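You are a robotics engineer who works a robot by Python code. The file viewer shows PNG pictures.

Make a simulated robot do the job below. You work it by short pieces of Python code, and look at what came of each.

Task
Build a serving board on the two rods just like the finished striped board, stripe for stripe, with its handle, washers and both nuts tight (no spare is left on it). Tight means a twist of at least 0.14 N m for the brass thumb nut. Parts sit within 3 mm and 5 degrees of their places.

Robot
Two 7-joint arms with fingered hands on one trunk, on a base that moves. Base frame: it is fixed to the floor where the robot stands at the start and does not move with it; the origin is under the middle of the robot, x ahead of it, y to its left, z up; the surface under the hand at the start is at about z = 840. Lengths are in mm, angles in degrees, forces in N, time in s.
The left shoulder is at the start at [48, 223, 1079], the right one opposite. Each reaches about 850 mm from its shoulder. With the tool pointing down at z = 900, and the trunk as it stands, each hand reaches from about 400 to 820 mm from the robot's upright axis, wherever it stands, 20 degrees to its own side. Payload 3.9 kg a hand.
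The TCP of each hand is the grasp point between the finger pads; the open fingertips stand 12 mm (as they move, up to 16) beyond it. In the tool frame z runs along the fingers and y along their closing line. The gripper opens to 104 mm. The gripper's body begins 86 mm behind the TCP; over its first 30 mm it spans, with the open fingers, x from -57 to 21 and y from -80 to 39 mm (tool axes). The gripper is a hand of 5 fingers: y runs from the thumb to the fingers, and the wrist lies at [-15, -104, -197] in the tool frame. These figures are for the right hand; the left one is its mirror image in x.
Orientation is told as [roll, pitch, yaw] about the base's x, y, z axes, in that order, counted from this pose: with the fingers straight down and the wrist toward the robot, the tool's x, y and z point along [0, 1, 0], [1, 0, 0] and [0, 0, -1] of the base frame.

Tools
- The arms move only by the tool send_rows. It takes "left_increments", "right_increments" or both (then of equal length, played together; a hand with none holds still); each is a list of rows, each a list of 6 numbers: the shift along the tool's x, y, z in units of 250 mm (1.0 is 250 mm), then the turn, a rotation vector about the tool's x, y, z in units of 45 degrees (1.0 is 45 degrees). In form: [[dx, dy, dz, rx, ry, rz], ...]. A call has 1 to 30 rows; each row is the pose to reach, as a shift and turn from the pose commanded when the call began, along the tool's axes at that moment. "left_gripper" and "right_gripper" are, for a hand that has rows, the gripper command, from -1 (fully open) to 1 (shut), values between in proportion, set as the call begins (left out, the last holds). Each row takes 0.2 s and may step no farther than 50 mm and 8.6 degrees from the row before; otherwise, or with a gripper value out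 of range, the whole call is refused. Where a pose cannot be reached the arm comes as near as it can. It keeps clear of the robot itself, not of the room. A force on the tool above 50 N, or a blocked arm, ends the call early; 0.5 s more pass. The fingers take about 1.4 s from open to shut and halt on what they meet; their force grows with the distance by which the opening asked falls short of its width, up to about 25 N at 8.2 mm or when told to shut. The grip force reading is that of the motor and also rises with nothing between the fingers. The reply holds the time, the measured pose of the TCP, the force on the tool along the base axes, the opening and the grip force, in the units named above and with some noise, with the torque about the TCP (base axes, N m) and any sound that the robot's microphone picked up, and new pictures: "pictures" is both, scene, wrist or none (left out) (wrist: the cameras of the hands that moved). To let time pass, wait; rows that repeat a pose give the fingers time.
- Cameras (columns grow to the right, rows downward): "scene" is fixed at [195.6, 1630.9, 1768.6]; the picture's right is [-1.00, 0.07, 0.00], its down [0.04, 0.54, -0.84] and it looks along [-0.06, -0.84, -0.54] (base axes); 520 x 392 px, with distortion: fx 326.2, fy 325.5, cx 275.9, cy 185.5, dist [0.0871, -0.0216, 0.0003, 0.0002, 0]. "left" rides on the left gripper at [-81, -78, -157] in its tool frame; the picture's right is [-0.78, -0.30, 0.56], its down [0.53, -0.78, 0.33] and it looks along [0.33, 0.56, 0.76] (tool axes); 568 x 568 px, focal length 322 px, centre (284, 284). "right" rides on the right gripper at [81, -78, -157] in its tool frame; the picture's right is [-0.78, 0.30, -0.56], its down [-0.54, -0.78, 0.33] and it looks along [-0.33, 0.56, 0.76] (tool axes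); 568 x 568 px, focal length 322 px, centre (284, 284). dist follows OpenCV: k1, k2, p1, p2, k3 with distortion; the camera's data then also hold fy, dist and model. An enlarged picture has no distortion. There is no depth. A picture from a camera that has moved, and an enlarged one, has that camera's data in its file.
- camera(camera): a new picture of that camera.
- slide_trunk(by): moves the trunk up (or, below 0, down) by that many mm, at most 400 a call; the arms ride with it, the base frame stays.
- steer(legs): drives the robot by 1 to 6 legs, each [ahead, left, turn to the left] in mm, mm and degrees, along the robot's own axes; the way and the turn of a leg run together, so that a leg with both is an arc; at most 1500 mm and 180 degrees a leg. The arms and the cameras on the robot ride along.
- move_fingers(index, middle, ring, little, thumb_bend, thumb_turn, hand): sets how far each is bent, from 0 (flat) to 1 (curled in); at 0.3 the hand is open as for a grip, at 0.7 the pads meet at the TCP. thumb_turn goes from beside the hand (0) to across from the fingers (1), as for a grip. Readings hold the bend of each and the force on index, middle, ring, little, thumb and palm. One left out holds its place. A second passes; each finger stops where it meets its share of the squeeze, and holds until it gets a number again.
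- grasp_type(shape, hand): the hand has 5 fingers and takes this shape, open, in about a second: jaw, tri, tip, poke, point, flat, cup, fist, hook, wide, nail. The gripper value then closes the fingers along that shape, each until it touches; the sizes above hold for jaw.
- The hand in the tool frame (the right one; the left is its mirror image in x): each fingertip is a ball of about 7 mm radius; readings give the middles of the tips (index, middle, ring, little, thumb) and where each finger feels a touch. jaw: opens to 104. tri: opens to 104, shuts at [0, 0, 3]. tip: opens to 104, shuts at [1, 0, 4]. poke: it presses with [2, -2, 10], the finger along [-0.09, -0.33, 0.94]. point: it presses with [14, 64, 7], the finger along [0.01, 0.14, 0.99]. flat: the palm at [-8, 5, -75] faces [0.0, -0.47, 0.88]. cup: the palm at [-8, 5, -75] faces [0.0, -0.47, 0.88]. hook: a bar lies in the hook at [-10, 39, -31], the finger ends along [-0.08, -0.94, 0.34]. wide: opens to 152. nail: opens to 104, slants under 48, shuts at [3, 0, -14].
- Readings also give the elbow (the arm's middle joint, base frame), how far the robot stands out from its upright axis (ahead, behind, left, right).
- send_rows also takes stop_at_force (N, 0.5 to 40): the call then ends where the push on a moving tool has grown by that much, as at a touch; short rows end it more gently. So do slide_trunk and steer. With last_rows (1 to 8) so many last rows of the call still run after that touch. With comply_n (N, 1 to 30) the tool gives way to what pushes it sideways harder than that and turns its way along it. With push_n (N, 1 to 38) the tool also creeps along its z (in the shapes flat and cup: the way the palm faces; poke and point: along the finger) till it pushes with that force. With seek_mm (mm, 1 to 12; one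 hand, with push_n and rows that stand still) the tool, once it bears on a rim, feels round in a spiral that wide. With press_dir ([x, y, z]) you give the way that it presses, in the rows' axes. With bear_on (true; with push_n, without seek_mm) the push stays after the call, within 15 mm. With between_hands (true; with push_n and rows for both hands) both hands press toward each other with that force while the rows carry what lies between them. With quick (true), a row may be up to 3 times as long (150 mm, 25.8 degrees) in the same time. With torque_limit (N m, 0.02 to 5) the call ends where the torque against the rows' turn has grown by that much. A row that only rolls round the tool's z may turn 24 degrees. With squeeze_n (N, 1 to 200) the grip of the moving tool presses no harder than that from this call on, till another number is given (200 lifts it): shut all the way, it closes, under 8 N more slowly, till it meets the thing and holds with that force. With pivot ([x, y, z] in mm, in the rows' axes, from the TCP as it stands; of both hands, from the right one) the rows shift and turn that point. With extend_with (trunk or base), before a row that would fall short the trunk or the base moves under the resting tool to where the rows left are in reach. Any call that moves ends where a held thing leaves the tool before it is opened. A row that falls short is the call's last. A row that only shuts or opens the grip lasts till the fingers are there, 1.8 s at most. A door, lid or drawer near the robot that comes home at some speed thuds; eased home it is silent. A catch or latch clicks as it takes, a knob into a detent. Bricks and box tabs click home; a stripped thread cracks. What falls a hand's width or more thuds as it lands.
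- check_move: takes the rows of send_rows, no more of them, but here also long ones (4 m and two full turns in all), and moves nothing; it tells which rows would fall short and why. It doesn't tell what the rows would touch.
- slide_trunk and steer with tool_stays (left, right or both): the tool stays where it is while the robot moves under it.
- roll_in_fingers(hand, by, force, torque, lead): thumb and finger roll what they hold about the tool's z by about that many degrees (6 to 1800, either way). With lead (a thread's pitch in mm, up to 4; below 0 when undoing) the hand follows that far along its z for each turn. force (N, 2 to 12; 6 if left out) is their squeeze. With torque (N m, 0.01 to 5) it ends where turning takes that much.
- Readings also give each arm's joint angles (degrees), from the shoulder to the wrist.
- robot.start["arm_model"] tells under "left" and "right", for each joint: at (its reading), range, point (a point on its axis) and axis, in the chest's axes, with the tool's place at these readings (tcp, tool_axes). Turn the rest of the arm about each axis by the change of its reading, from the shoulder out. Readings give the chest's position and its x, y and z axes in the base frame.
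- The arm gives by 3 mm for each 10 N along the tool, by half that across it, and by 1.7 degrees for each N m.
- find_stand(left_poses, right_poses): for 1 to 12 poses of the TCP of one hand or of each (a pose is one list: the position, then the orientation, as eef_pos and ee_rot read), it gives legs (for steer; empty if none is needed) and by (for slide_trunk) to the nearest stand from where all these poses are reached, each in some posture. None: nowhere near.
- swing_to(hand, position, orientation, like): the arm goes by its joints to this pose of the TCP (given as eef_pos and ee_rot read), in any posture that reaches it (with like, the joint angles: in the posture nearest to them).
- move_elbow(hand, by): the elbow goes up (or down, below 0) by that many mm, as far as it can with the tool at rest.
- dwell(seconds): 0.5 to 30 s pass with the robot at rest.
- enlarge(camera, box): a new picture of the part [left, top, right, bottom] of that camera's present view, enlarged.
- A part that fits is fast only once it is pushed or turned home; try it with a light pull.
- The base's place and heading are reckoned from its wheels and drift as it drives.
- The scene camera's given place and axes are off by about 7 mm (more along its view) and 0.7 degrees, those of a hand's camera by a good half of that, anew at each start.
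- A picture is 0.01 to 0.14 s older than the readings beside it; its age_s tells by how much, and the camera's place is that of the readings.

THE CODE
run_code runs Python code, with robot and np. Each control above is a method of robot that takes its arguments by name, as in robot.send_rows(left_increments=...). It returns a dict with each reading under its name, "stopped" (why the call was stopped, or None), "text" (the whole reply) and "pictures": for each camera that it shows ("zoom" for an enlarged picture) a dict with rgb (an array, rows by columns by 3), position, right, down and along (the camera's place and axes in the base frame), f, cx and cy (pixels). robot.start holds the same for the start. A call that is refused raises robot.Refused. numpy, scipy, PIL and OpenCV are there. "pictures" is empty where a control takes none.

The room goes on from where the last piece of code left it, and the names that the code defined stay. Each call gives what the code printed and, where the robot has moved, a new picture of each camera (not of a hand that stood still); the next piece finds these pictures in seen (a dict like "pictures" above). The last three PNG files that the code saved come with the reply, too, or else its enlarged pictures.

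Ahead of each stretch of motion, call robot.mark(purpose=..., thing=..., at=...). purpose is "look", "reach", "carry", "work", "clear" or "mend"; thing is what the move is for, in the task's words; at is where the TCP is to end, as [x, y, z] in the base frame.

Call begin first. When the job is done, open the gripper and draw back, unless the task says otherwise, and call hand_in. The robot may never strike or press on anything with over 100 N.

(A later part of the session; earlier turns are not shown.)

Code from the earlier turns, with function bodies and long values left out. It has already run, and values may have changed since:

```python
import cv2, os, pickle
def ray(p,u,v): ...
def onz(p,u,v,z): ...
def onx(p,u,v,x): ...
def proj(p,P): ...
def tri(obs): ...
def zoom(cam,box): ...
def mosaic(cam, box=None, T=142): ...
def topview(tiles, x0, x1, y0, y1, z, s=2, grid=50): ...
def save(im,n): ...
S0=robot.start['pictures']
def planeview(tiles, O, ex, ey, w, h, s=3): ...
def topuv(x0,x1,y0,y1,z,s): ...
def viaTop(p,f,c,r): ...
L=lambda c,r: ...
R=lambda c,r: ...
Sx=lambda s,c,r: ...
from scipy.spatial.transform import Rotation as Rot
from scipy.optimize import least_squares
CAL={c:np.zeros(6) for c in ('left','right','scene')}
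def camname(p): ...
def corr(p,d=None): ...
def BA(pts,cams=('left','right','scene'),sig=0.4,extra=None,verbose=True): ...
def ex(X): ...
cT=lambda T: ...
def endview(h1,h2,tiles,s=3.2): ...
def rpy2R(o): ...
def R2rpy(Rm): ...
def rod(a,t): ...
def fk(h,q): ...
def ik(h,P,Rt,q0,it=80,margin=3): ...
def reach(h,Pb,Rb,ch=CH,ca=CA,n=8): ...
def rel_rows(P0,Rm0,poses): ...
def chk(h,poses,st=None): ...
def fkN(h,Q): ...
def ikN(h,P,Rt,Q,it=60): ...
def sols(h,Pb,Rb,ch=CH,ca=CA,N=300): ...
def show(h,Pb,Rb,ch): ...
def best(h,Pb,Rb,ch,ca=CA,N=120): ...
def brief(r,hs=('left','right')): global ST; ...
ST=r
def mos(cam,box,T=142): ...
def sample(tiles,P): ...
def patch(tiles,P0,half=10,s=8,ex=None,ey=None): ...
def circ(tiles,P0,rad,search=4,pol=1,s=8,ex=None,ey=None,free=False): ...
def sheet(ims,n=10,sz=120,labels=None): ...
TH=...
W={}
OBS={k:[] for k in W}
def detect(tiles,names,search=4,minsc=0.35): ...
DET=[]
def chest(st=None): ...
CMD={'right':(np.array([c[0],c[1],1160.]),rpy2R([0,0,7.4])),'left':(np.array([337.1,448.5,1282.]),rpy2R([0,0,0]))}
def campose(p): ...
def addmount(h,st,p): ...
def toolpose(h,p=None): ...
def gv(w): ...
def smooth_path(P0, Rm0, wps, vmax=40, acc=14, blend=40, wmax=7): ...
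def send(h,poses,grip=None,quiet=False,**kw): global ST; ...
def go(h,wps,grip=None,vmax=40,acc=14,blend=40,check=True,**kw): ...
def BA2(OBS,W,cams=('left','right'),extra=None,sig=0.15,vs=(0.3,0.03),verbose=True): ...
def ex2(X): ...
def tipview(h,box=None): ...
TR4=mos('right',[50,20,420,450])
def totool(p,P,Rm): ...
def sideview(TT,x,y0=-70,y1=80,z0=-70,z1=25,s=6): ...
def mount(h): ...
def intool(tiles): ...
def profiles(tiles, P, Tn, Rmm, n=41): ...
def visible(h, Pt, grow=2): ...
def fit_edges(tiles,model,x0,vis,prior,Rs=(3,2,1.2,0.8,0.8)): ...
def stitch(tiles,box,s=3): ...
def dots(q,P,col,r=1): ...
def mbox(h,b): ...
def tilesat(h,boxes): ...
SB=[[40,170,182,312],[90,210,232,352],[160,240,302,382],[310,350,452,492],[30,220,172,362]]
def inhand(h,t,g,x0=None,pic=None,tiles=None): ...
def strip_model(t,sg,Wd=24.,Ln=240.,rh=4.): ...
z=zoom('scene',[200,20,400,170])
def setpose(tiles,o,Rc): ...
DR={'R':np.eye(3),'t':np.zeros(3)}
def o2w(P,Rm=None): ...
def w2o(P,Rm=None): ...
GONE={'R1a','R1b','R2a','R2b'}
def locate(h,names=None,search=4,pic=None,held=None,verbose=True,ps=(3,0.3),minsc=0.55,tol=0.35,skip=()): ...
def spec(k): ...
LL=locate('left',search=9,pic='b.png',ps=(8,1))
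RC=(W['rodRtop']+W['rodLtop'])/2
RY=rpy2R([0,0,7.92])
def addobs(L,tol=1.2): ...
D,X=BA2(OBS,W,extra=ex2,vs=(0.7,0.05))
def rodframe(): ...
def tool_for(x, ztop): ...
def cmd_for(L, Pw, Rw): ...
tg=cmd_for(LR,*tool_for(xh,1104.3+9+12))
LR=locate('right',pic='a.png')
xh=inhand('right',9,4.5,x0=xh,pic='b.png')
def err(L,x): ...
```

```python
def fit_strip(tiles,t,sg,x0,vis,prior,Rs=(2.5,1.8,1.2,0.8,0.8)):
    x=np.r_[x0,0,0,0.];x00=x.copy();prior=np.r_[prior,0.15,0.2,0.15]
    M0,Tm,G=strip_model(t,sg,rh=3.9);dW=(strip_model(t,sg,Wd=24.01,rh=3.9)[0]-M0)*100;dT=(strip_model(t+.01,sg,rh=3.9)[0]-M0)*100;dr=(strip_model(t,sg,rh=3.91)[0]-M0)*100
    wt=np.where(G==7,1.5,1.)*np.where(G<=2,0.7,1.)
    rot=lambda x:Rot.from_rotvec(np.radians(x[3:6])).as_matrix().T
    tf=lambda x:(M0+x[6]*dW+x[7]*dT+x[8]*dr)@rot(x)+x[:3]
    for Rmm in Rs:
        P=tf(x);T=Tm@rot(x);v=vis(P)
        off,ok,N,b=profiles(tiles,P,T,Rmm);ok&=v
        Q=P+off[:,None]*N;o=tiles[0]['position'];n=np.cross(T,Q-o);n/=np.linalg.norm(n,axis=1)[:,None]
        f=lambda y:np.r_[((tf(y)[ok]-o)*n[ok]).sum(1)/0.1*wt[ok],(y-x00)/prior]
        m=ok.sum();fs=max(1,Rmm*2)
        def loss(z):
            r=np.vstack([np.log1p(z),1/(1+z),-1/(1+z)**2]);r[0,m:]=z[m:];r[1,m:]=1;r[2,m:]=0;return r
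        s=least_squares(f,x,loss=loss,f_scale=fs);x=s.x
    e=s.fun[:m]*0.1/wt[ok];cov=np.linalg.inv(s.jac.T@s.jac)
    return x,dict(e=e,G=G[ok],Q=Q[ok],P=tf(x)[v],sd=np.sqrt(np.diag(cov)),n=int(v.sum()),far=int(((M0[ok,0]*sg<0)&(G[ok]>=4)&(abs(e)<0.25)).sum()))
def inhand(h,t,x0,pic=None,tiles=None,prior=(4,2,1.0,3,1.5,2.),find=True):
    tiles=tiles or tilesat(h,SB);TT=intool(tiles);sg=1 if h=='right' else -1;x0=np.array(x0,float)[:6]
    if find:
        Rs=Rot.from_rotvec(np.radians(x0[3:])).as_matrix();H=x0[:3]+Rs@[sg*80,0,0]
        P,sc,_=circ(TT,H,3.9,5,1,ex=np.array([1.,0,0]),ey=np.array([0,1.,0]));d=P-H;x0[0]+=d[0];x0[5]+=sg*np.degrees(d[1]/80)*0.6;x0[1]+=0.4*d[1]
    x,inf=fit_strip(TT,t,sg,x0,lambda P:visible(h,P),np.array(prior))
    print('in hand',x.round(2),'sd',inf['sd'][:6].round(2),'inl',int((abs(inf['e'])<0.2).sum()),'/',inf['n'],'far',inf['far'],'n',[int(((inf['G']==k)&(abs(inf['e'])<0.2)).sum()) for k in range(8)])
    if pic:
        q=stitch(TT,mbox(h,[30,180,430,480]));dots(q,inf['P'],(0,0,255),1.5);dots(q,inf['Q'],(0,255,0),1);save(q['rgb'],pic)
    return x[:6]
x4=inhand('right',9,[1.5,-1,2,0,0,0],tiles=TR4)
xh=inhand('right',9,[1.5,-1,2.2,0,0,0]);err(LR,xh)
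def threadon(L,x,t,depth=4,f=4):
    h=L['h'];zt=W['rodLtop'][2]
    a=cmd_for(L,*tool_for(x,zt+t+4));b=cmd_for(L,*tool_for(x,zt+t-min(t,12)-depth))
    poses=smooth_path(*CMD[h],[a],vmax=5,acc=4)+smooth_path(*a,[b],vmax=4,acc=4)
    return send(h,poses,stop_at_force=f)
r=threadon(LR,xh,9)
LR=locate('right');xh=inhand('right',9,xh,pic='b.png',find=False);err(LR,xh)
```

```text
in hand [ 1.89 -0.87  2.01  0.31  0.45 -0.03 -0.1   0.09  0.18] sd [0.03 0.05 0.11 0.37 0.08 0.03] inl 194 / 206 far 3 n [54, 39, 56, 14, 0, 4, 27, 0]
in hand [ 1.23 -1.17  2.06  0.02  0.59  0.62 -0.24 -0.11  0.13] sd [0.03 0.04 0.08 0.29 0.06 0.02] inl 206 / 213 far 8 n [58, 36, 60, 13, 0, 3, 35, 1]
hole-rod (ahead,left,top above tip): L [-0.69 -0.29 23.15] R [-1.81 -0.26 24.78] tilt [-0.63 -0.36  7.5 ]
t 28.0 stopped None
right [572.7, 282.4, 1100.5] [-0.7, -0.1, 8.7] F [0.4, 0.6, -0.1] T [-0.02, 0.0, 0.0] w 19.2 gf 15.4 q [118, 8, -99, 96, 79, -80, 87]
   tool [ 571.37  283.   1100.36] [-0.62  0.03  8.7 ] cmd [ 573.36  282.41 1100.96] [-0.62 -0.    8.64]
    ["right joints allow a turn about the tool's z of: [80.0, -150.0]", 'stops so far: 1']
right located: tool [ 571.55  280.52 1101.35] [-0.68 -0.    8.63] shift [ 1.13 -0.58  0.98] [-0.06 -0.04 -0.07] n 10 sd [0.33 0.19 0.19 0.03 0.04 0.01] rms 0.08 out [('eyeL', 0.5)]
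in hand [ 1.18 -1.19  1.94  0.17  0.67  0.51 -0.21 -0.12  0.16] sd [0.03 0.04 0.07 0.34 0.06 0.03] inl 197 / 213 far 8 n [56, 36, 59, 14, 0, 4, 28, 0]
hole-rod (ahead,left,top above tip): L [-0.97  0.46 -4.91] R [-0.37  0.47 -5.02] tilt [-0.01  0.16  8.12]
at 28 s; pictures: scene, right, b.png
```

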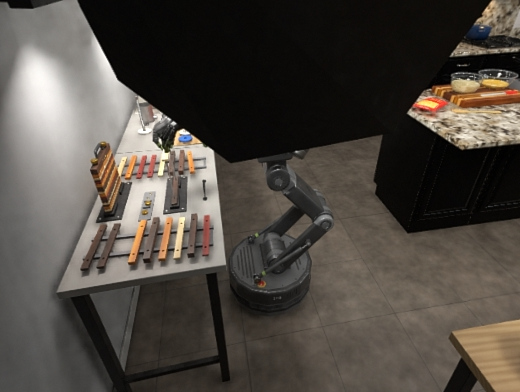

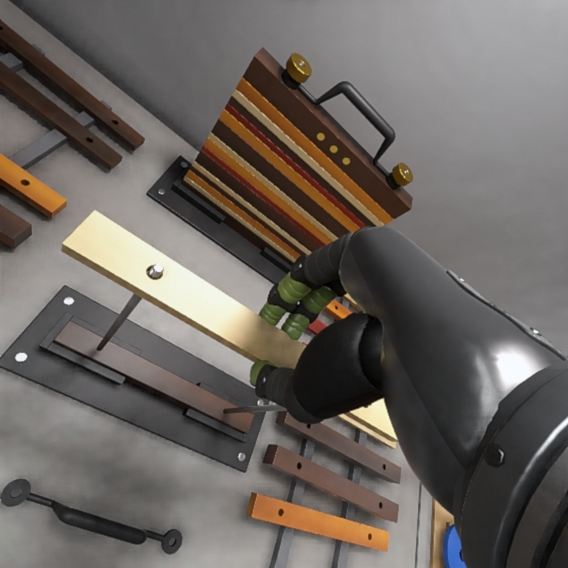

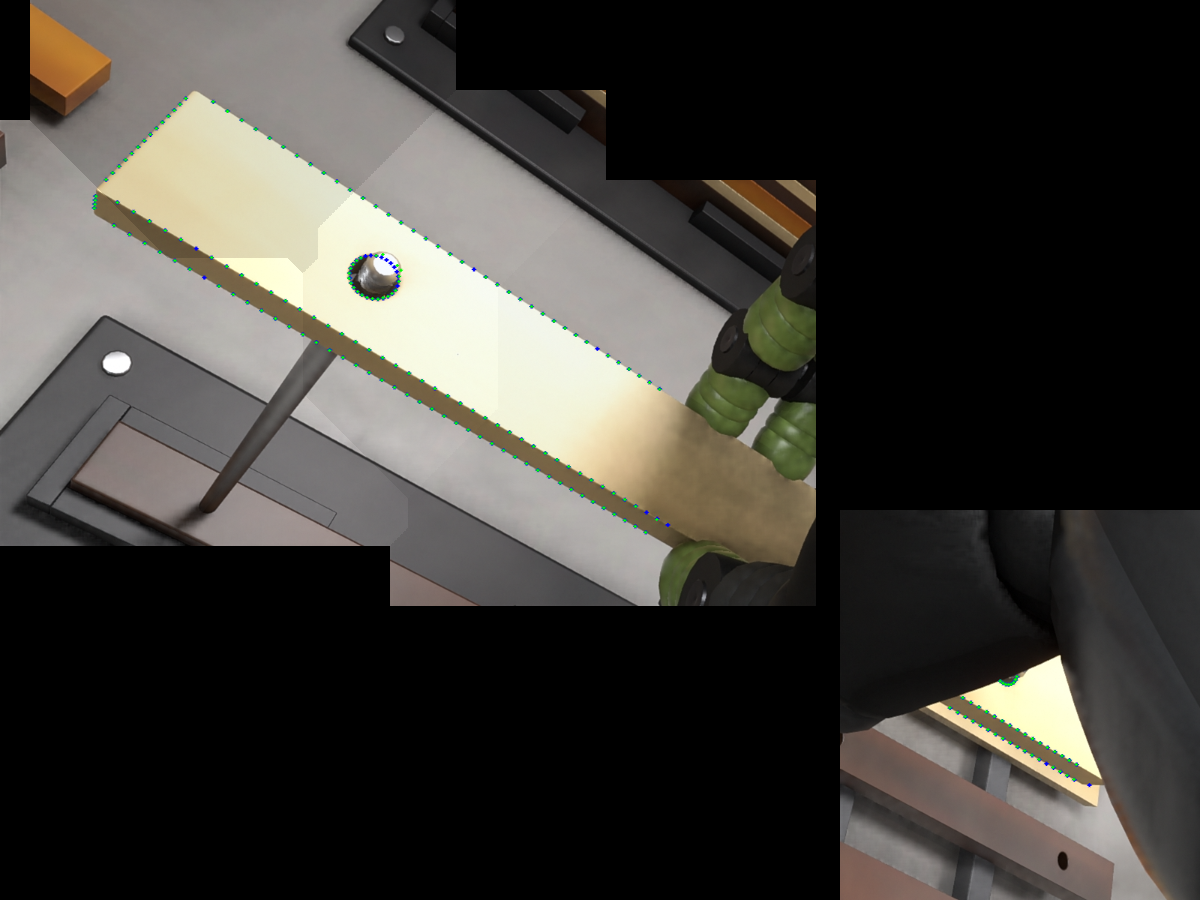

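```python
ZS=872.0  # top of the stack
a=cmd_for(LR,*tool_for(xh,ZS+9+7))
r=go('right',[a],vmax=26,acc=7)
LR=locate('right');xh=inhand('right',9,xh,find=False);err(LR,xh)
```

```text
t 30.7 stopped None
right [575.0, 281.2, 888.5] [-0.7, -0.1, 8.7] F [-1.0, -0.8, -0.1] T [0.0, -0.01, 0.02] w 19.2 gf 15.1 q [99, 4, -116, 97, 55, -69, 104]
   tool [576.63 281.97 888.78] [-0.65 -0.03  8.79] cmd [574.07 282.04 889.57] [-0.61 -0.17  8.43]
    ["right joints allow a turn about the tool's z of: [100.0, -50.0]", 'stops so far: 1']
right located: tool [574.49 279.55 888.68] [-0.68  0.01  8.71] shift [-1.19 -0.52 -0.1 ] [-0.03  0.03 -0.08] n 6 sd [0.19 0.31 0.15 0.05 0.04 0.03] rms 0.1 out []
in hand [ 1.48 -1.38  2.07 -0.29  0.93  0.81 -0.1   0.21  0.32] sd [0.04 0.07 0.14 0.33 0.07 0.03] inl 194 / 217 far 5 n [59, 35, 57, 14, 0, 4, 23, 2]
hole-rod (ahead,left,top above tip): L [   1.91   -0.61 -217.33] R [   1.92   -0.6  -218.18] tilt [ 0.25 -0.29  7.9 ]
at 31 s; pictures: scene, right, 256_zoom.png, 257_zoom.png, 258_zoom.png
```

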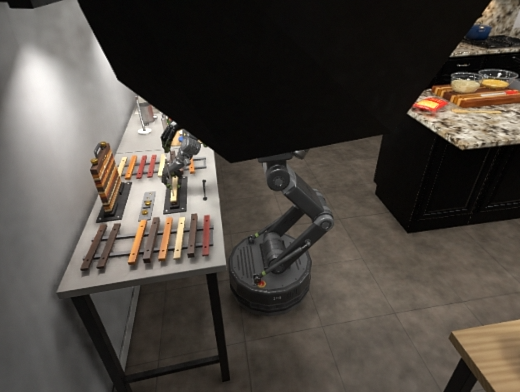

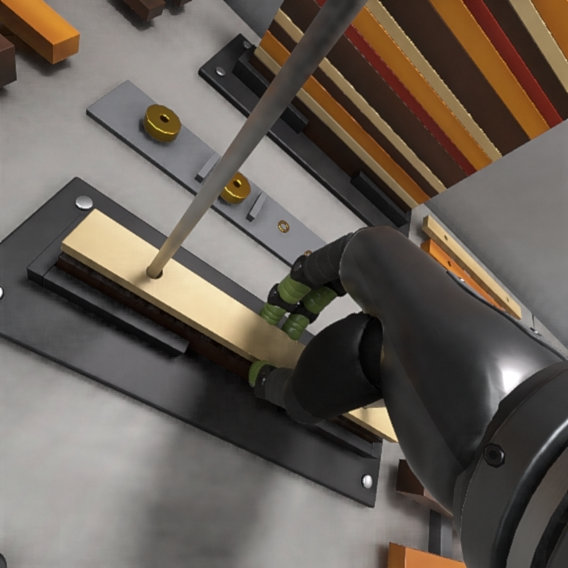

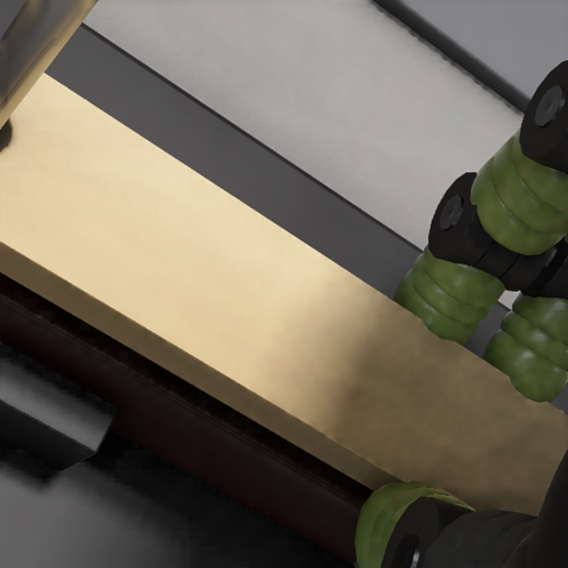

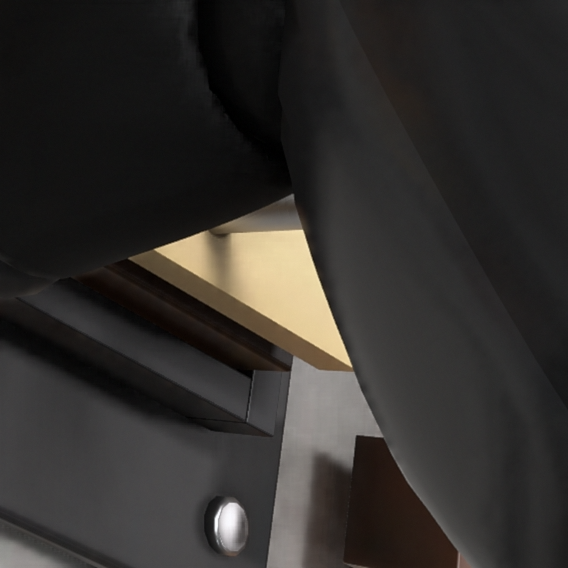

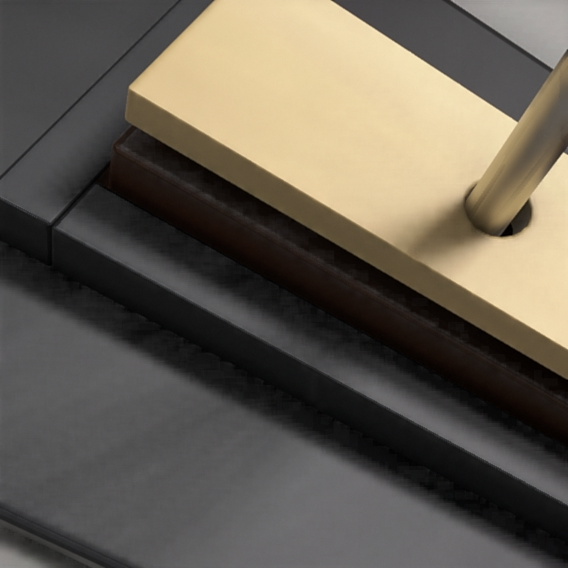

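```python
RC,RY=rodframe();UU=RY[:,1];VV=RY[:,0]
a=cmd_for(LR,*tool_for(xh,ZS+9+3));a=(a[0]+0.5*UU,a[1]);b=(a[0]-[0,0,7],a[1])
r=send('right',[a]+smooth_path(*a,[b],vmax=1.5,acc=3),stop_at_force=2.5)
LR=locate('right');xh=inhand('right',9,xh,find=False,pic='b.png');err(LR,xh)
```

```text
t 32.5 stopped stopped in row 6 (right hand): the force on the tool changed by as much as was asked; the commanded pose now lies on the row's line, as far along as the tool got
right [573.1, 283.5, 884.4] [-0.7, -0.1, 8.7] F [0.6, 0.8, -0.6] T [-0.01, -0.04, -0.02] w 19.5 gf 14.8 q [98, 3, -116, 96, 54, -69, 104]
   tool [573.23 283.25 882.47] [-0.69  0.03  8.74] cmd [573.23 283.25 882.47] [-0.69  0.03  8.74]
    ["right joints allow a turn about the tool's z of: [100.0, -50.0]", 'stops so far: 1', "stopped in row 6 (right hand): the force on the tool changed by as much as was asked; the commanded pose now lies on the row's line, as far along as the tool got"]
right located: tool [572.46 280.81 882.63] [-0.7  -0.    8.69] shift [ 0.18 -0.54  0.17] [ 0.   -0.03 -0.05] n 6 sd [0.19 0.31 0.15 0.05 0.03 0.02] rms 0.1 out []
in hand [ 1.33 -1.52  1.7  -0.41  0.69  0.93 -0.17  0.08  0.2 ] sd [0.04 0.05 0.1  0.29 0.07 0.03] inl 195 / 218 far 7 n [58, 35, 60, 14, 0, 4, 22, 2]
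hole-rod (ahead,left,top above tip): L [   0.13    0.77 -223.37] R [  -0.26    0.78 -223.5 ] tilt [-0.01 -0.42  7.76]
at 32 s; pictures: scene, right, b.png
```

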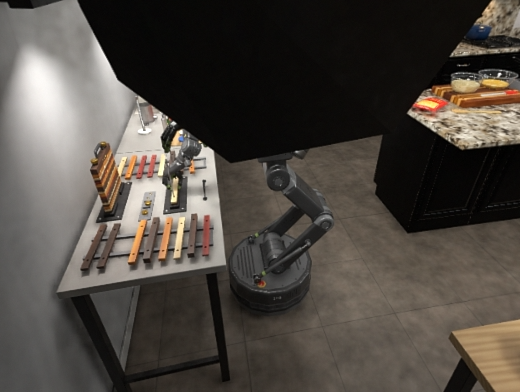

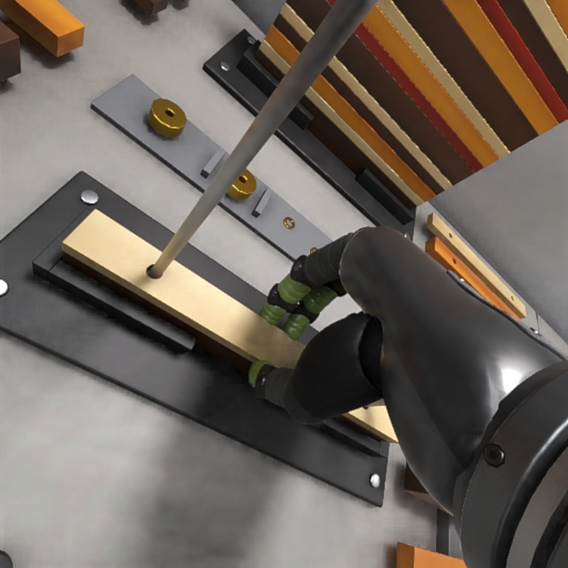

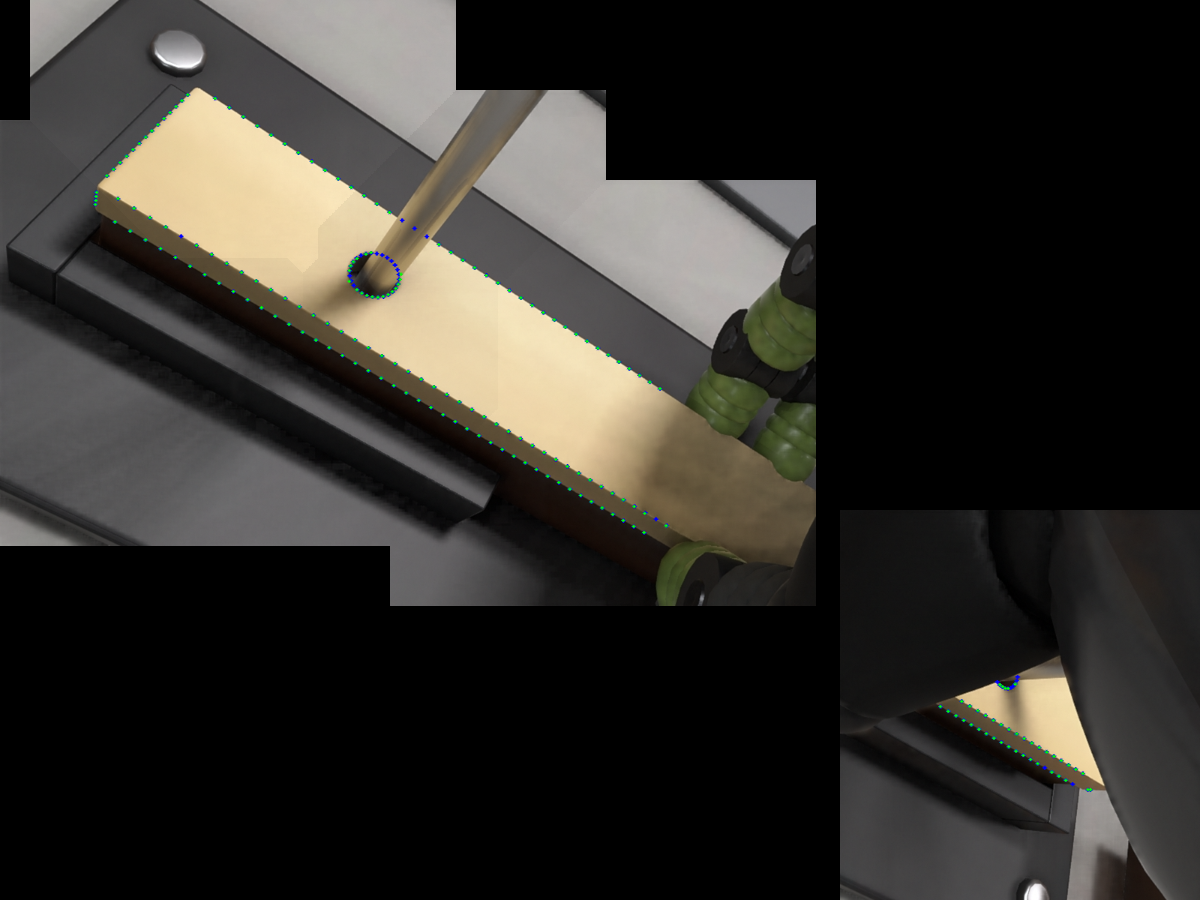

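```python
ZS=880.9
robot.mark(purpose='clear',thing='first maple strip',at=[572,282,1135])
P0,Rc=CMD['right']
r=send('right',[(P0,Rc)],grip=gv(36),quiet=True);print(r['right_gripper_width'],r['time'])
robot.mark(purpose='reach',thing='first orange strip',at=[848,32,866])
Rn=rpy2R([0,0,6.1])
r=go('right',[([P0[0],P0[1],1165],Rc),([600,120,1165],Rn),([700,-52,1060],Rn)],vmax=42,acc=12,blend=35,grip=gv(33))
print(r['right_gripper_width'])
def hypo(h,stand,Pws):
    # test world points as if the robot stood at `stand`
    x,y,hd=ST['robot x, y, heading'];Rz=lambda a:Rot.from_euler('z',a,degrees=True).as_matrix()
    T=Rz(hd-stand[2]);poses=[(np.array([x,y,0])+T@(np.array(P,float)-[stand[0],stand[1],0]),T@rpy2R([0,0,yaw])) for P,yaw in Pws]
    return robot.check_move(**{h+'_increments':rel_rows(*CMD[h],poses)})['text'].split('\n')[0]
cen=lambda k:(W[k+'a']+W[k+'b'])/2
for du in (0,10,20):
    st=[149.2+du*UU[0],222.3+du*UU[1],7.9]
    print(du,hypo('right',st,[([*cen('R8')[:2],z],7.6) for z in (950,865)]+[([*cen('R9')[:2],z],7.6) for z in (950,900,860)]))
    print(du,hypo('right',st,[([545,-8,z],10) for z in (1000,950,900,864)]+[([520,-12,864],10)]))
```

```text
35.9 34.0
t 38.5 stopped None
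right [698.2, -54.4, 1060.7] [-0.3, 0.0, 5.9] F [-0.3, -0.7, 0.1] T [-0.01, 0.0, 0.0] w 35.0 gf 0.1 q [111, 55, -103, 98, 75, -65, 47]
   tool [ 698.45  -54.98 1062.79] [-0.39  0.13  5.92] cmd [ 700.  -52. 1060.] [0.  0.  6.1]
    ["right joints allow a turn about the tool's z of: [140.0, -120.0]", 'stops so far: 1']
35.0
0 every row is in reach
0 every row is in reach
10 every row is in reach
10 every row is in reach
20 every row is in reach
20 right hand would fall short: row 1 (row 1: joint 4 at its end (1 is at the shoulder); short by 4.0 mm and 0.0 degrees; another posture of the arm reaches the last pose; with extend_with the robot looks for a place from which the rows are in reach)
at 39 s; pictures: scene, right
```

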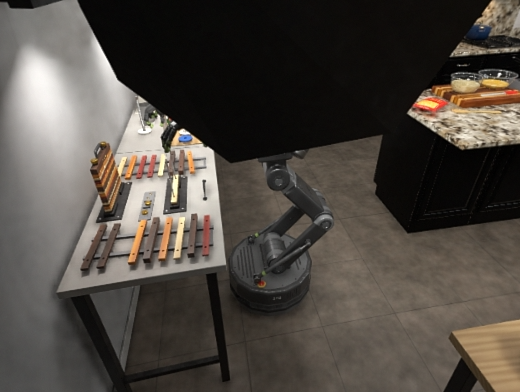

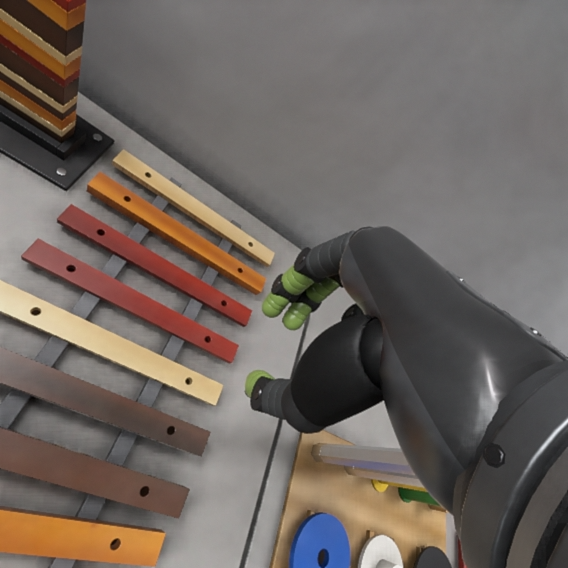

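```python
LRx=locate('right');addobs(LRx)
TL2=mos('left',[170,200,440,568])
ct=cT(TL2)
def uvview(ct,u0,u1,v0,v1,z,s=2,grid=20):
    im=planeview(ct,u1*UU+v1*VV+[0,0,z],-VV,-UU,v1-v0,u1-u0,s).copy()
    for u in range(int(np.ceil(u0/grid))*grid,u1,grid):
        r=int((u1-u)*s);cv2.line(im,(0,r),(14,r),(0,255,255),1);cv2.putText(im,str(u),(16,r+4),0,0.4,(0,255,255),1)
    for v in range(int(np.ceil(v0/50))*50,v1,50):
        c=int((v1-v)*s);cv2.line(im,(c,0),(c,12),(0,255,255),1);cv2.putText(im,str(v),(c-12,24),0,0.4,(0,255,255),1)
    return im
g=lambda im:((im/255.)**0.6*255).astype(np.uint8)
save(g(np.hstack([uvview(ct,800,1300,700,1200,0,1.2),uvview(ct,800,1300,400,900,838,1.2)])),'a.png')
TRx=mos('right',[40,60,330,330]);save(g(uvview(setpose(TRx,LRx['o'],LRx['Rc']),800,1050,-250,150,838,3)),'b.png')
print({k:(round(cen(k)@UU,1),round(cen(k)@VV,1)) for k in TH})
```

```text
right located: tool [ 697.57  -56.61 1061.96] [-0.27  0.11  5.88] shift [ 0.07  0.27 -0.82] [ 0.12 -0.01 -0.04] n 12 sd [0.32 0.43 0.23 0.05 0.05 0.03] rms 0.04 out []
{'L1': (np.float64(470.1), np.float64(538.1)), 'L2': (np.float64(522.1), np.float64(535.5)), 'L3': (np.float64(574.1), np.float64(532.8)), 'L4': (np.float64(626.0), np.float64(530.0)), 'L5': (np.float64(677.9), np.float64(527.3)), 'L6': (np.float64(729.9), np.float64(524.6)), 'L7': (np.float64(833.9), np.float64(519.0)), 'L8': (np.float64(885.9), np.float64(516.3)), 'R1': (np.float64(479.9), np.float64(-84.3)), 'R2': (np.float64(531.8), np.float64(-84.5)), 'R3': (np.float64(583.8), np.float64(-84.8)), 'R4': (np.float64(635.8), np.float64(-85.1)), 'R5': (np.float64(687.9), np.float64(-85.3)), 'R6': (np.float64(739.9), np.float64(-85.6)), 'R7': (np.float64(792.0), np.float64(-85.9)), 'R8': (np.float64(843.9), np.float64(-86.2)), 'R9':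 (np.float64(896.0), np.float64(-86.4))}
at 39 s; pictures: a.png, b.png
```

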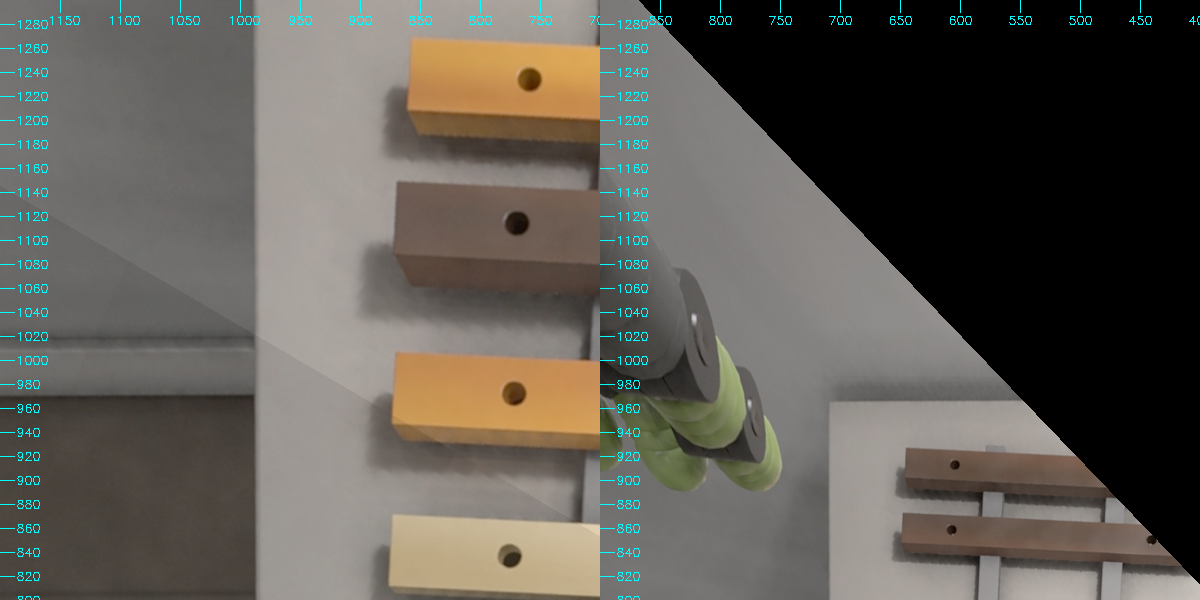

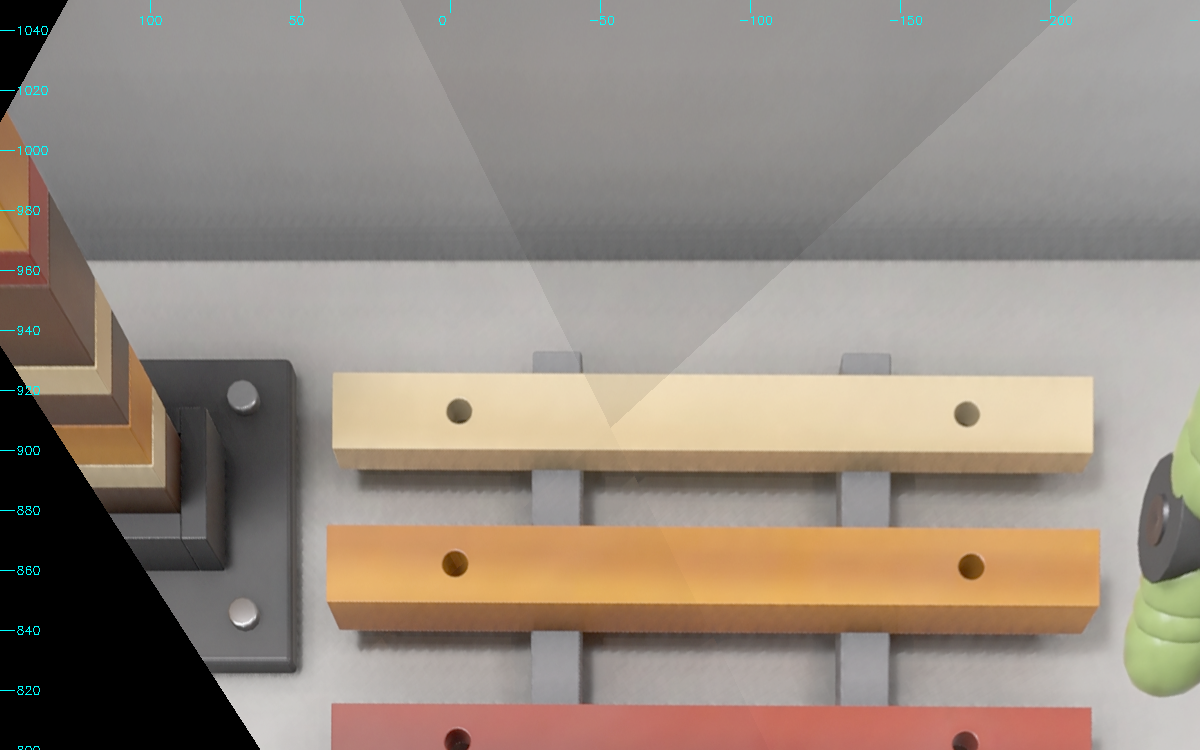

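```python
r=robot.steer(legs=[[46,54,1.8]]);brief(r);print(r['robot x, y, heading'],r['chest position'])
```

```text
t 41.0 stopped stopped in leg 1: the robot was blocked (the scanner: something stands in an arm's way); the commanded pose is now the measured one
left [405.0, 650.9, 1279.0] [0.3, -0.2, 6.3] F [-0.1, -0.4, -1.1] T [0.11, -0.02, 0.03] w 103.4 gf 0.0 q [25, 112, 15, 101, 111, -86, 16]
right [700.6, -49.2, 1061.7] [-0.3, 0.0, 6.0] F [-0.2, 0.8, 0.6] T [0.0, 0.0, -0.03] w 35.0 gf 0.1 q [111, 55, -102, 98, 75, -65, 47]
[118.9, 171.9, 6.0] [98.1, 168.8, 1183.8]
at 41 s; pictures: scene, right, left
```

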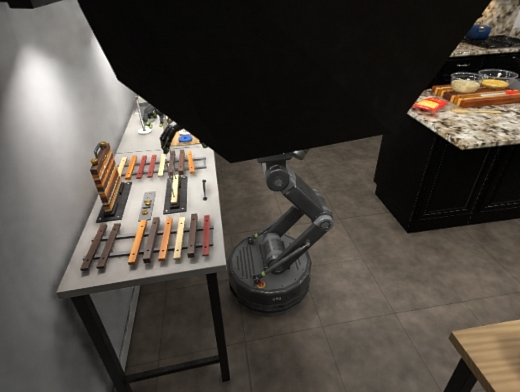

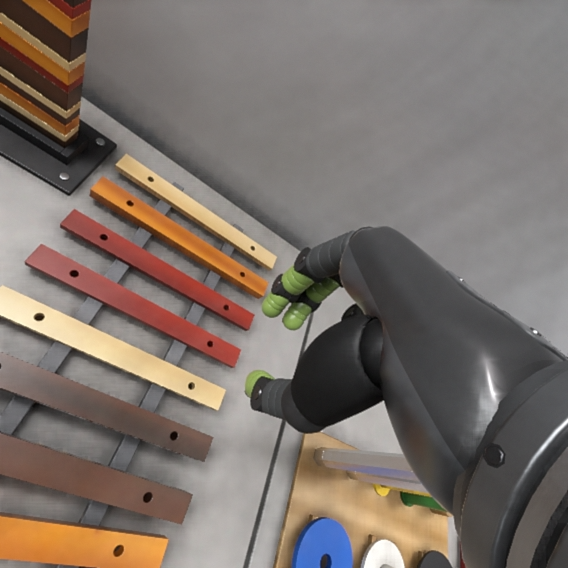

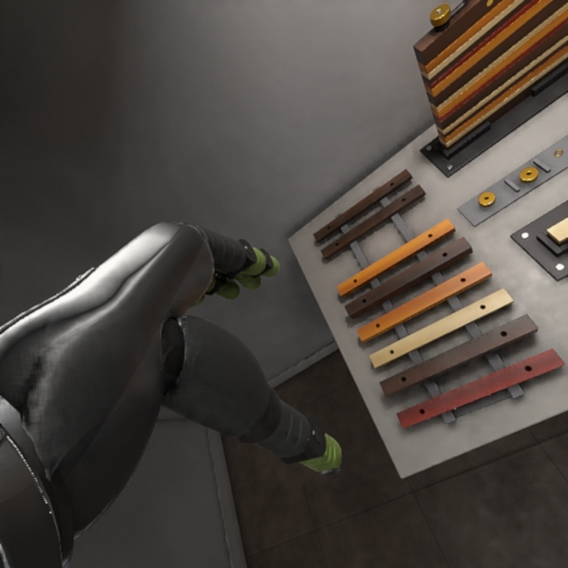

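```python
print(ST['text'])
ch,ca=chest()
for h in ('left','right'):
    p,Rm,ax,pt=fk(h,ST[h+'_joint angles']);print(h,(ch+pt@ca.T).round().tolist(),(ch+ca@p).round(1),toolpose(h)[0].round(1))
q=corr(S0['scene'])
for uv in ((230,160),(382,135),(118,78),(78,0),(490,0),(410,107)):
    o,d=ray(q,*uv);print(uv,[ (o+d*(y-o[1])/d[1]).round().tolist() for y in (1400,1100,800,700)])
z=zoom('left',[0,0,284,284]);save(np.clip((z['rgb']/255.)**0.5*255,0,255).astype(np.uint8),'a.png')
z=zoom('left',[0,200,230,430]);save(np.clip((z['rgb']/255.)**0.5*255,0,255).astype(np.uint8),'b.png')
```

```text
time: 41.0
left_eef_pos: [405.0, 650.9, 1279.0]
left_ee_rot: [0.3, -0.2, 6.3]
left_wrist_force: [-0.1, -0.4, -1.1]
left_torque: [0.11, -0.02, 0.03]
left_gripper_width: 103.4
left_gripper_force: 0.0
left_shape: jaw
left_bend: [0.3, 0.3, 0.3, 0.3, 0.3, 0.97]
left_finger forces: [0.1, 0.1, 0.1, 0.0, 0.0, 1.8]
left_fingertips: [[-6.2, 58.2, 2.3], [10.7, 58.8, 3.9], [28.1, 59.7, 0.3], [42.3, 57.1, -18.4], [0.5, -58.8, 1.6]]
left_joint angles: [24.9, 112.1, 15.3, 100.8, 110.7, -86.2, 15.9]
left_elbow: [48.4, 694.1, 1310.1]
right_eef_pos: [700.6, -49.2, 1061.7]
right_ee_rot: [-0.3, 0.0, 6.0]
right_wrist_force: [-0.2, 0.8, 0.6]
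right_torque: [0.0, 0.0, -0.03]
right_gripper_width: 35.0
right_gripper_force: 0.1
right_shape: tri
right_bend: [0.57, 0.57, 0.95, 0.96, 0.56, 1.0]
right_finger forces: [0.1, 0.0, 0.0, 0.0, 0.0, 0.0]
right_fingertips: [[9.0, 24.3, 4.2], [-8.9, 23.7, 3.4], [-24.7, -7.1, -55.3], [-36.7, -8.5, -61.4], [0.3, -25.2, 2.4]]
right_joint angles: [111.0, 55.1, -102.5, 97.8, 74.8, -65.2, 47.1]
right_elbow: [379.9, -282.3, 1245.6]
trunk travel left (down, up): [-299.0, 92.0]
robot x, y, heading: [118.9, 171.9, 6.0]
stands out: [618.0, 368.0, 597.0, 553.0]
chest position: [98.1, 168.8, 1183.8]
chest axes: [[0.9938, 0.1059, -0.0325], [-0.106, 0.9944, -0.0004], [0.0323, 0.0038, 0.9995]]
stops so far: 2
stopped in leg 1: the robot was blocked (the scanner: something stands in an arm's way); the commanded pose is now the measured one
left [[121.0, 323.0, 1183.0], [114.0, 393.0, 1183.0], [90.0, 481.0, 1218.0], [50.0, 689.0, 1310.0], [128.0, 688.0, 1370.0], [299.0, 651.0, 1478.0], [332.0, 654.0, 1434.0]] [ 405.   648.5 1281. ] [ 405.1  651.6 1279.9]
right [[154.0, 18.0, 1183.0], [161.0, -51.0, 1183.0], [223.0, -126.0, 1201.0], [381.0, -287.0, 1245.0], [461.0, -228.0, 1252.0], [599.0, -76.0, 1259.0], [631.0, -73.0, 1215.0]] [ 700.7  -51.  1061.4] [ 702.8  -49.2 1062.3]
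(230, 160) [[206.0, 1400.0, 1639.0], [231.0, 1100.0, 1474.0], [256.0, 800.0, 1309.0], [265.0, 700.0, 1254.0]]
(382, 135) [[88.0, 1400.0, 1657.0], [-43.0, 1100.0, 1515.0], [-174.0, 800.0, 1373.0], [-217.0, 700.0, 1326.0]]
(118, 78) [[273.0, 1400.0, 1702.0], [387.0, 1100.0, 1620.0], [501.0, 800.0, 1538.0], [539.0, 700.0, 1511.0]]
(78, 0) [[283.0, 1400.0, 1745.0], [409.0, 1100.0, 1719.0], [536.0, 800.0, 1694.0], [578.0, 700.0, 1686.0]]
(490, 0) [[40.0, 1400.0, 1744.0], [-156.0, 1100.0, 1717.0], [-351.0, 800.0, 1691.0], [-416.0, 700.0, 1682.0]]
(410, 107) [[72.0, 1400.0, 1678.0], [-81.0, 1100.0, 1565.0], [-233.0, 800.0, 1452.0], [-284.0, 700.0, 1414.0]]
at 41 s; pictures: a.png, b.png
```

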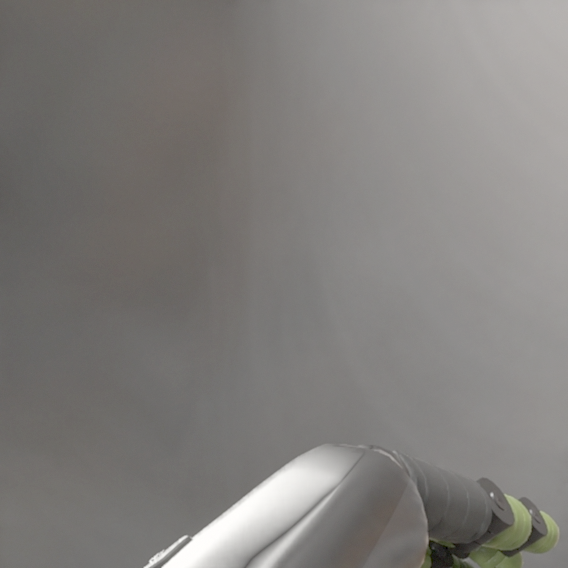

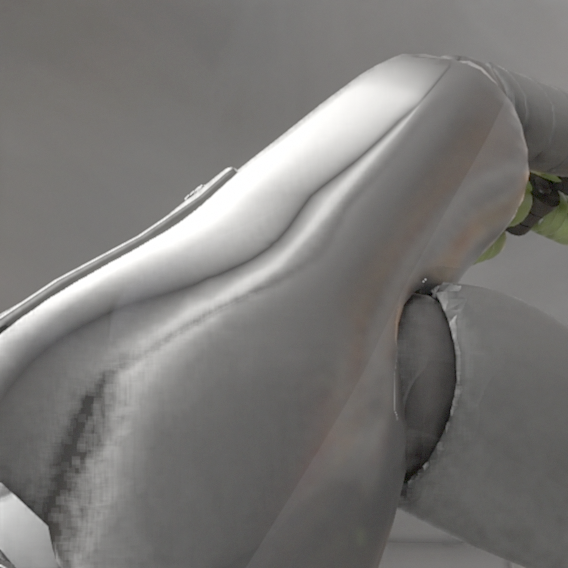

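```python
qs=corr(S0['scene']);_o=qs['position'];_d=[ray(qs,*uv)[1] for uv in ((382,135),(230,160),(118,78))]
_n=[np.cross(_d[0],_d[1]),np.cross(_d[1],_d[2])];_n=[n/np.linalg.norm(n)*np.sign(-n[2]) for n in _n]
def lampclear(P,r=55):
    # clearance from the space that the dark shape may fill (inside its silhouette and beyond y=695)
    P=np.atleast_2d(P);d=np.max([(P-_o)@_n[0],(P-_o)@_n[1],695-P[:,1]],0);return d.min()-r
def armpts(h,q,st=None):
    ch,ca=chest(st);p,Rm,ax,pt=fk(h,q);pt=ch+pt@ca.T;T=ch+ca@p
    L=[pt[1],pt[3],pt[5],T];return np.vstack([np.linspace(a,b,6) for a,b in zip(L,L[1:])]),pt[3],pt[5],T,ca@Rm
for h in CMD: CMD[h]=((toolpose(h)[0]+ST[h+'_eef_pos'])/2,toolpose(h)[1])
ch,ca=chest();q0=np.array(ST['left_joint angles'])
Pp=np.array([630,520,1020.]);Rp=rpy2R([0,0,3])
Q,mg,el=sols('left',Pp,Rp,ch,ca,500);s=np.where((Q[:,5]<0)&(Q[:,1]<90)&(mg>10))[0];s=s[np.argsort(el[s,2])]
for i in s[::max(1,len(s)//8)]:
    cl=[lampclear(armpts('left',q0+(Q[i]-q0)*a)[0]) for a in np.linspace(0,1,9)]
    print(Q[i].round(),mg[i].round(),el[i].round(),np.round(cl))
```

```text
[  48.   26.   -8.  100.   30. -104.   10.] 11.0 [323. 560. 993.] [-49. -65. -72. -54.  -7.  32.  58.  67.  88.]
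[ 51.  37. -19. 100.  41. -97.  20.] 18.0 [ 304.  608. 1025.] [-49. -63. -71. -63. -18.  20.  45.  62.  74.]
[ 55.  45. -30. 100.  48. -91.  26.] 24.0 [ 292.  637. 1056.] [-49. -62. -70. -69. -26.  11.  33.  52.  52.]
[ 61.  50. -40. 100.  54. -86.  30.] 29.0 [ 284.  655. 1084.] [-49. -61. -71. -72. -31.   4.  23.  41.  37.]
[ 70.  55. -54. 100.  59. -79.  35.] 36.0 [ 275.  671. 1120.] [-49. -60. -71. -73. -35.  -3.  13.  26.  25.]
[ 77.  58. -64. 100.  62. -74.  37.] 41.0 [ 271.  678. 1145.] [-49. -60. -72. -73. -37.  -7.   7.  15.  19.]
[ 88.  60. -79. 100.  66. -69.  40.] 44.0 [ 267.  683. 1176.] [-49. -60. -72. -70. -35. -11.   2.   1.   5.]
[ 99.  60. -94. 100.  70. -63.  43.] 44.0 [ 264.  684. 1206.] [-49. -61. -75. -66. -32. -13.  -1. -11. -21.]
[ 114.   58. -113.  100.   75.  -55.   46.] 34.0 [ 263.  678. 1246.] [-49. -62. -79. -58. -23. -17.  -8. -23. -38.]
at 41 s; pictures: none, as the robot has not moved
```

```python
robot.mark(purpose='mend',thing='left hand clear of the hanging shade',at=[520,540,1090])
P0,Rc=CMD['left']
r=go('left',[(P0+[5,-50,-55],Rc),([520,540,1090],rpy2R([0,0,4]))],vmax=30,acc=7)
print(r['left_elbow'],r['left_finger forces'],lampclear(armpts('left',r['left_joint angles'])[0]))
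```

```text
t 44.5 stopped None
left [520.9, 541.0, 1090.6] [-0.1, 0.2, 3.8] F [-0.1, -0.2, 0.6] T [-0.02, -0.04, -0.01] w 103.4 gf 0.0 q [-13, 121, 19, 119, 91, -48, 46]
   tool [ 520.    540.45 1091.74] [-0.21  0.2   3.83] cmd [ 520.  540. 1090.] [0. 0. 4.]
    ["left joints allow a turn about the tool's z of: [190.0, -140.0]", 'stops so far: 2']
[146.8, 677.8, 1343.9] [0.1, 0.0, 0.0, 0.0, 0.0, 0.0] -35.47506999702978
at 45 s; pictures: scene, left
```

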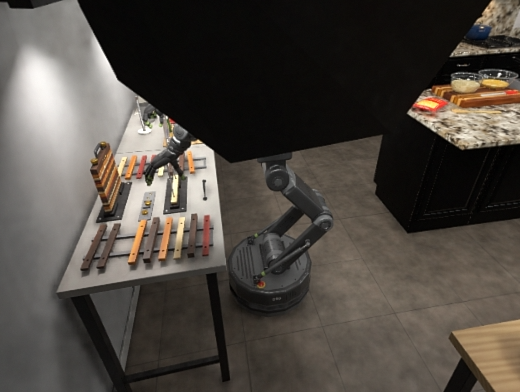

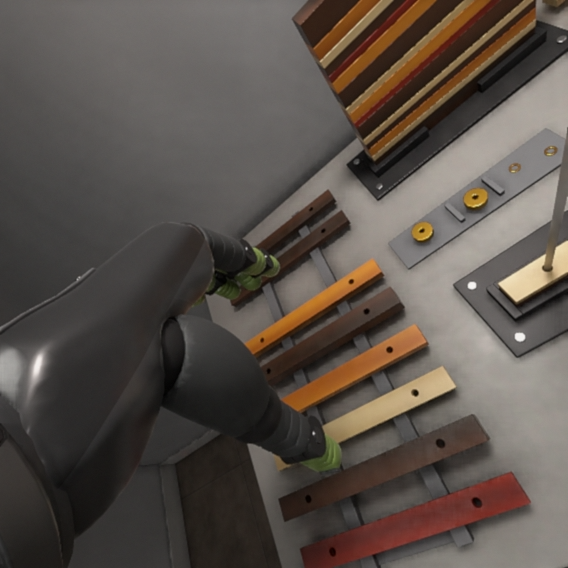

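```python
q0=np.array(ST['left_joint angles']);ch,ca=chest()
Pp=np.array([640,560,1030.]);Rp=rpy2R([0,0,3])
Q,mg,el=sols('left',Pp,Rp,ch,ca,500);s=np.where((Q[:,5]<0)&(Q[:,1]<90)&(mg>10))[0];s=s[np.argsort(el[s,2])]
for i in s[::max(1,len(s)//6)]:
    A=[armpts('left',q0+(Q[i]-q0)*a) for a in np.linspace(0,1,9)]
    print(Q[i].round(),mg[i].round(),el[i].round(),np.round([lampclear(a[0]) for a in A]));print('    tcp',[a[3].round().astype(int).tolist() for a in A[1:-1]]);print('    elb',[a[1].round().astype(int).tolist() for a in A[1:-1]])
```

```text
[  50.   26.   -2.   94.   29. -104.    2.] 11.0 [ 331.  559. 1003.] [-35. -62. -46. -37.  -0.  37.  63.  75.  76.]
    tcp [[522, 606, 1111], [519, 662, 1111], [518, 700, 1095], [526, 716, 1069], [546, 709, 1042], [575, 678, 1022], [609, 627, 1017]]
    elb [[114, 702, 1293], [99, 717, 1230], [103, 719, 1164], [126, 710, 1103], [166, 688, 1052], [217, 655, 1017], [275, 611, 1000]]
[ 57.  47. -28.  94.  51. -89.  20.] 26.0 [ 289.  644. 1066.] [-35. -57. -50. -47. -14.  19.  37.  56.  47.]
    tcp [[518, 602, 1104], [513, 650, 1098], [512, 680, 1080], [522, 690, 1056], [542, 680, 1033], [572, 653, 1018], [606, 611, 1017]]
    elb [[115, 697, 1306], [97, 712, 1257], [96, 719, 1206], [111, 719, 1156], [142, 711, 1114], [185, 696, 1083], [235, 674, 1067]]
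[ 61.  51. -37.  94.  56. -84.  23.] 31.0 [ 280.  659. 1090.] [-35. -56. -54. -47. -18.  16.  30.  47.  34.]
    tcp [[517, 602, 1102], [511, 649, 1096], [511, 677, 1077], [521, 685, 1053], [542, 675, 1031], [571, 647, 1017], [606, 608, 1016]]
    elb [[114, 696, 1309], [96, 710, 1263], [93, 718, 1215], [108, 720, 1168], [137, 715, 1129], [179, 703, 1101], [228, 684, 1087]]
[ 72.  57. -55.  94.  63. -76.  28.] 39.0 [ 268.  677. 1133.] [-35. -54. -55. -49. -21.  11.  20.  28.  20.]
    tcp [[515, 603, 1101], [508, 650, 1092], [507, 675, 1072], [519, 679, 1047], [541, 666, 1025], [572, 637, 1013], [606, 600, 1015]]
    elb [[112, 694, 1313], [91, 708, 1271], [88, 717, 1226], [102, 720, 1184], [131, 718, 1150], [171, 710, 1128], [219, 697, 1122]]
[ 90.  61. -81.  94.  71. -66.  33.] 49.0 [ 259.  687. 1184.] [-35. -53. -55. -47. -18.  13.  11.   5.   1.]
    tcp [[511, 607, 1099], [503, 652, 1086], [503, 673, 1062], [517, 670, 1035], [543, 650, 1014], [575, 619, 1005], [609, 586, 1010]]
    elb [[107, 693, 1316], [84, 706, 1275], [81, 715, 1231], [96, 720, 1192], [128, 719, 1164], [170, 714, 1152], [216, 703, 1159]]
[ 108.   61. -105.   94.   78.  -57.   35.] 42.0 [ 255.  685. 1230.] [-35. -53. -54. -35.  -7.  14.   7.  -9. -40.]
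    tcp [[508, 610, 1096], [499, 653, 1078], [502, 666, 1049], [521, 653, 1020], [550, 624, 1000], [583, 590, 995], [614, 565, 1004]]
    elb [[102, 693, 1315], [77, 706, 1272], [76, 715, 1227], [97, 720, 1189], [133, 719, 1168], [178, 714, 1167], [222, 702, 1188]]
[ 124.   57. -127.   94.   85.  -48.   37.] 20.0 [ 255.  674. 1276.] [-35. -54. -51. -20.   5.  12.  -6. -22. -34.]
    tcp [[506, 611, 1091], [497, 649, 1067], [506, 650, 1032], [530, 623, 1002], [562, 582, 985], [593, 547, 983], [619, 536, 996]]
    elb [[98, 694, 1312], [73, 708, 1265], [77, 717, 1217], [105, 720, 1181], [149, 718, 1167], [197, 710, 1180], [236, 695, 1219]]
at 45 s; pictures: none, as the robot has not moved
```

```python
robot.mark(purpose='reach',thing='thin brown strip',at=[806,633,862])
r=robot.swing_to(hand='left',position=Pp.tolist(),orientation=[0,0,3],like=[57,47,-28,94,51,-89,20]);brief(r);print(r['left_elbow'],r['left_finger forces'])
if r['stopped'] is None:
    robot.mark(purpose='reach',thing='first orange strip',at=[848,32,866])
    r=robot.steer(legs=[[42,46,1.9]]);brief(r);print(r['robot x, y, heading'],r['chest position'],r['left_elbow'])
```

```text
t 47.5 stopped None
left [641.8, 558.2, 1030.3] [0.1, 0.2, 3.0] F [-0.4, -0.3, 0.1] T [-0.02, -0.02, 0.05] w 103.4 gf 0.1 q [57, 46, -28, 94, 50, -90, 20]
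right [701.3, -49.9, 1061.9] [-0.3, 0.0, 6.0] F [0.0, 0.5, -0.5] T [-0.02, -0.01, 0.01] w 35.0 gf 0.1 q [111, 55, -103, 98, 75, -65, 47]
[290.3, 645.4, 1068.8] [0.0, 0.1, 0.0, 0.0, 0.0, 0.0]
t 49.2 stopped None
left [661.6, 628.5, 1030.4] [-0.1, 0.0, 5.1] F [-0.2, 0.3, -0.8] T [0.03, 0.03, 0.05] w 103.4 gf 0.1 q [57, 46, -28, 95, 51, -90, 20]
right [743.3, 21.9, 1062.5] [-0.4, 0.0, 7.8] F [0.7, 0.6, 0.3] T [0.0, 0.02, -0.05] w 35.0 gf 0.0 q [111, 55, -103, 98, 75, -65, 47]
[153.7, 221.6, 8.4] [135.1, 219.9, 1184.0] [312.0, 701.2, 1065.3]
at 49 s; pictures: scene, right, left
```

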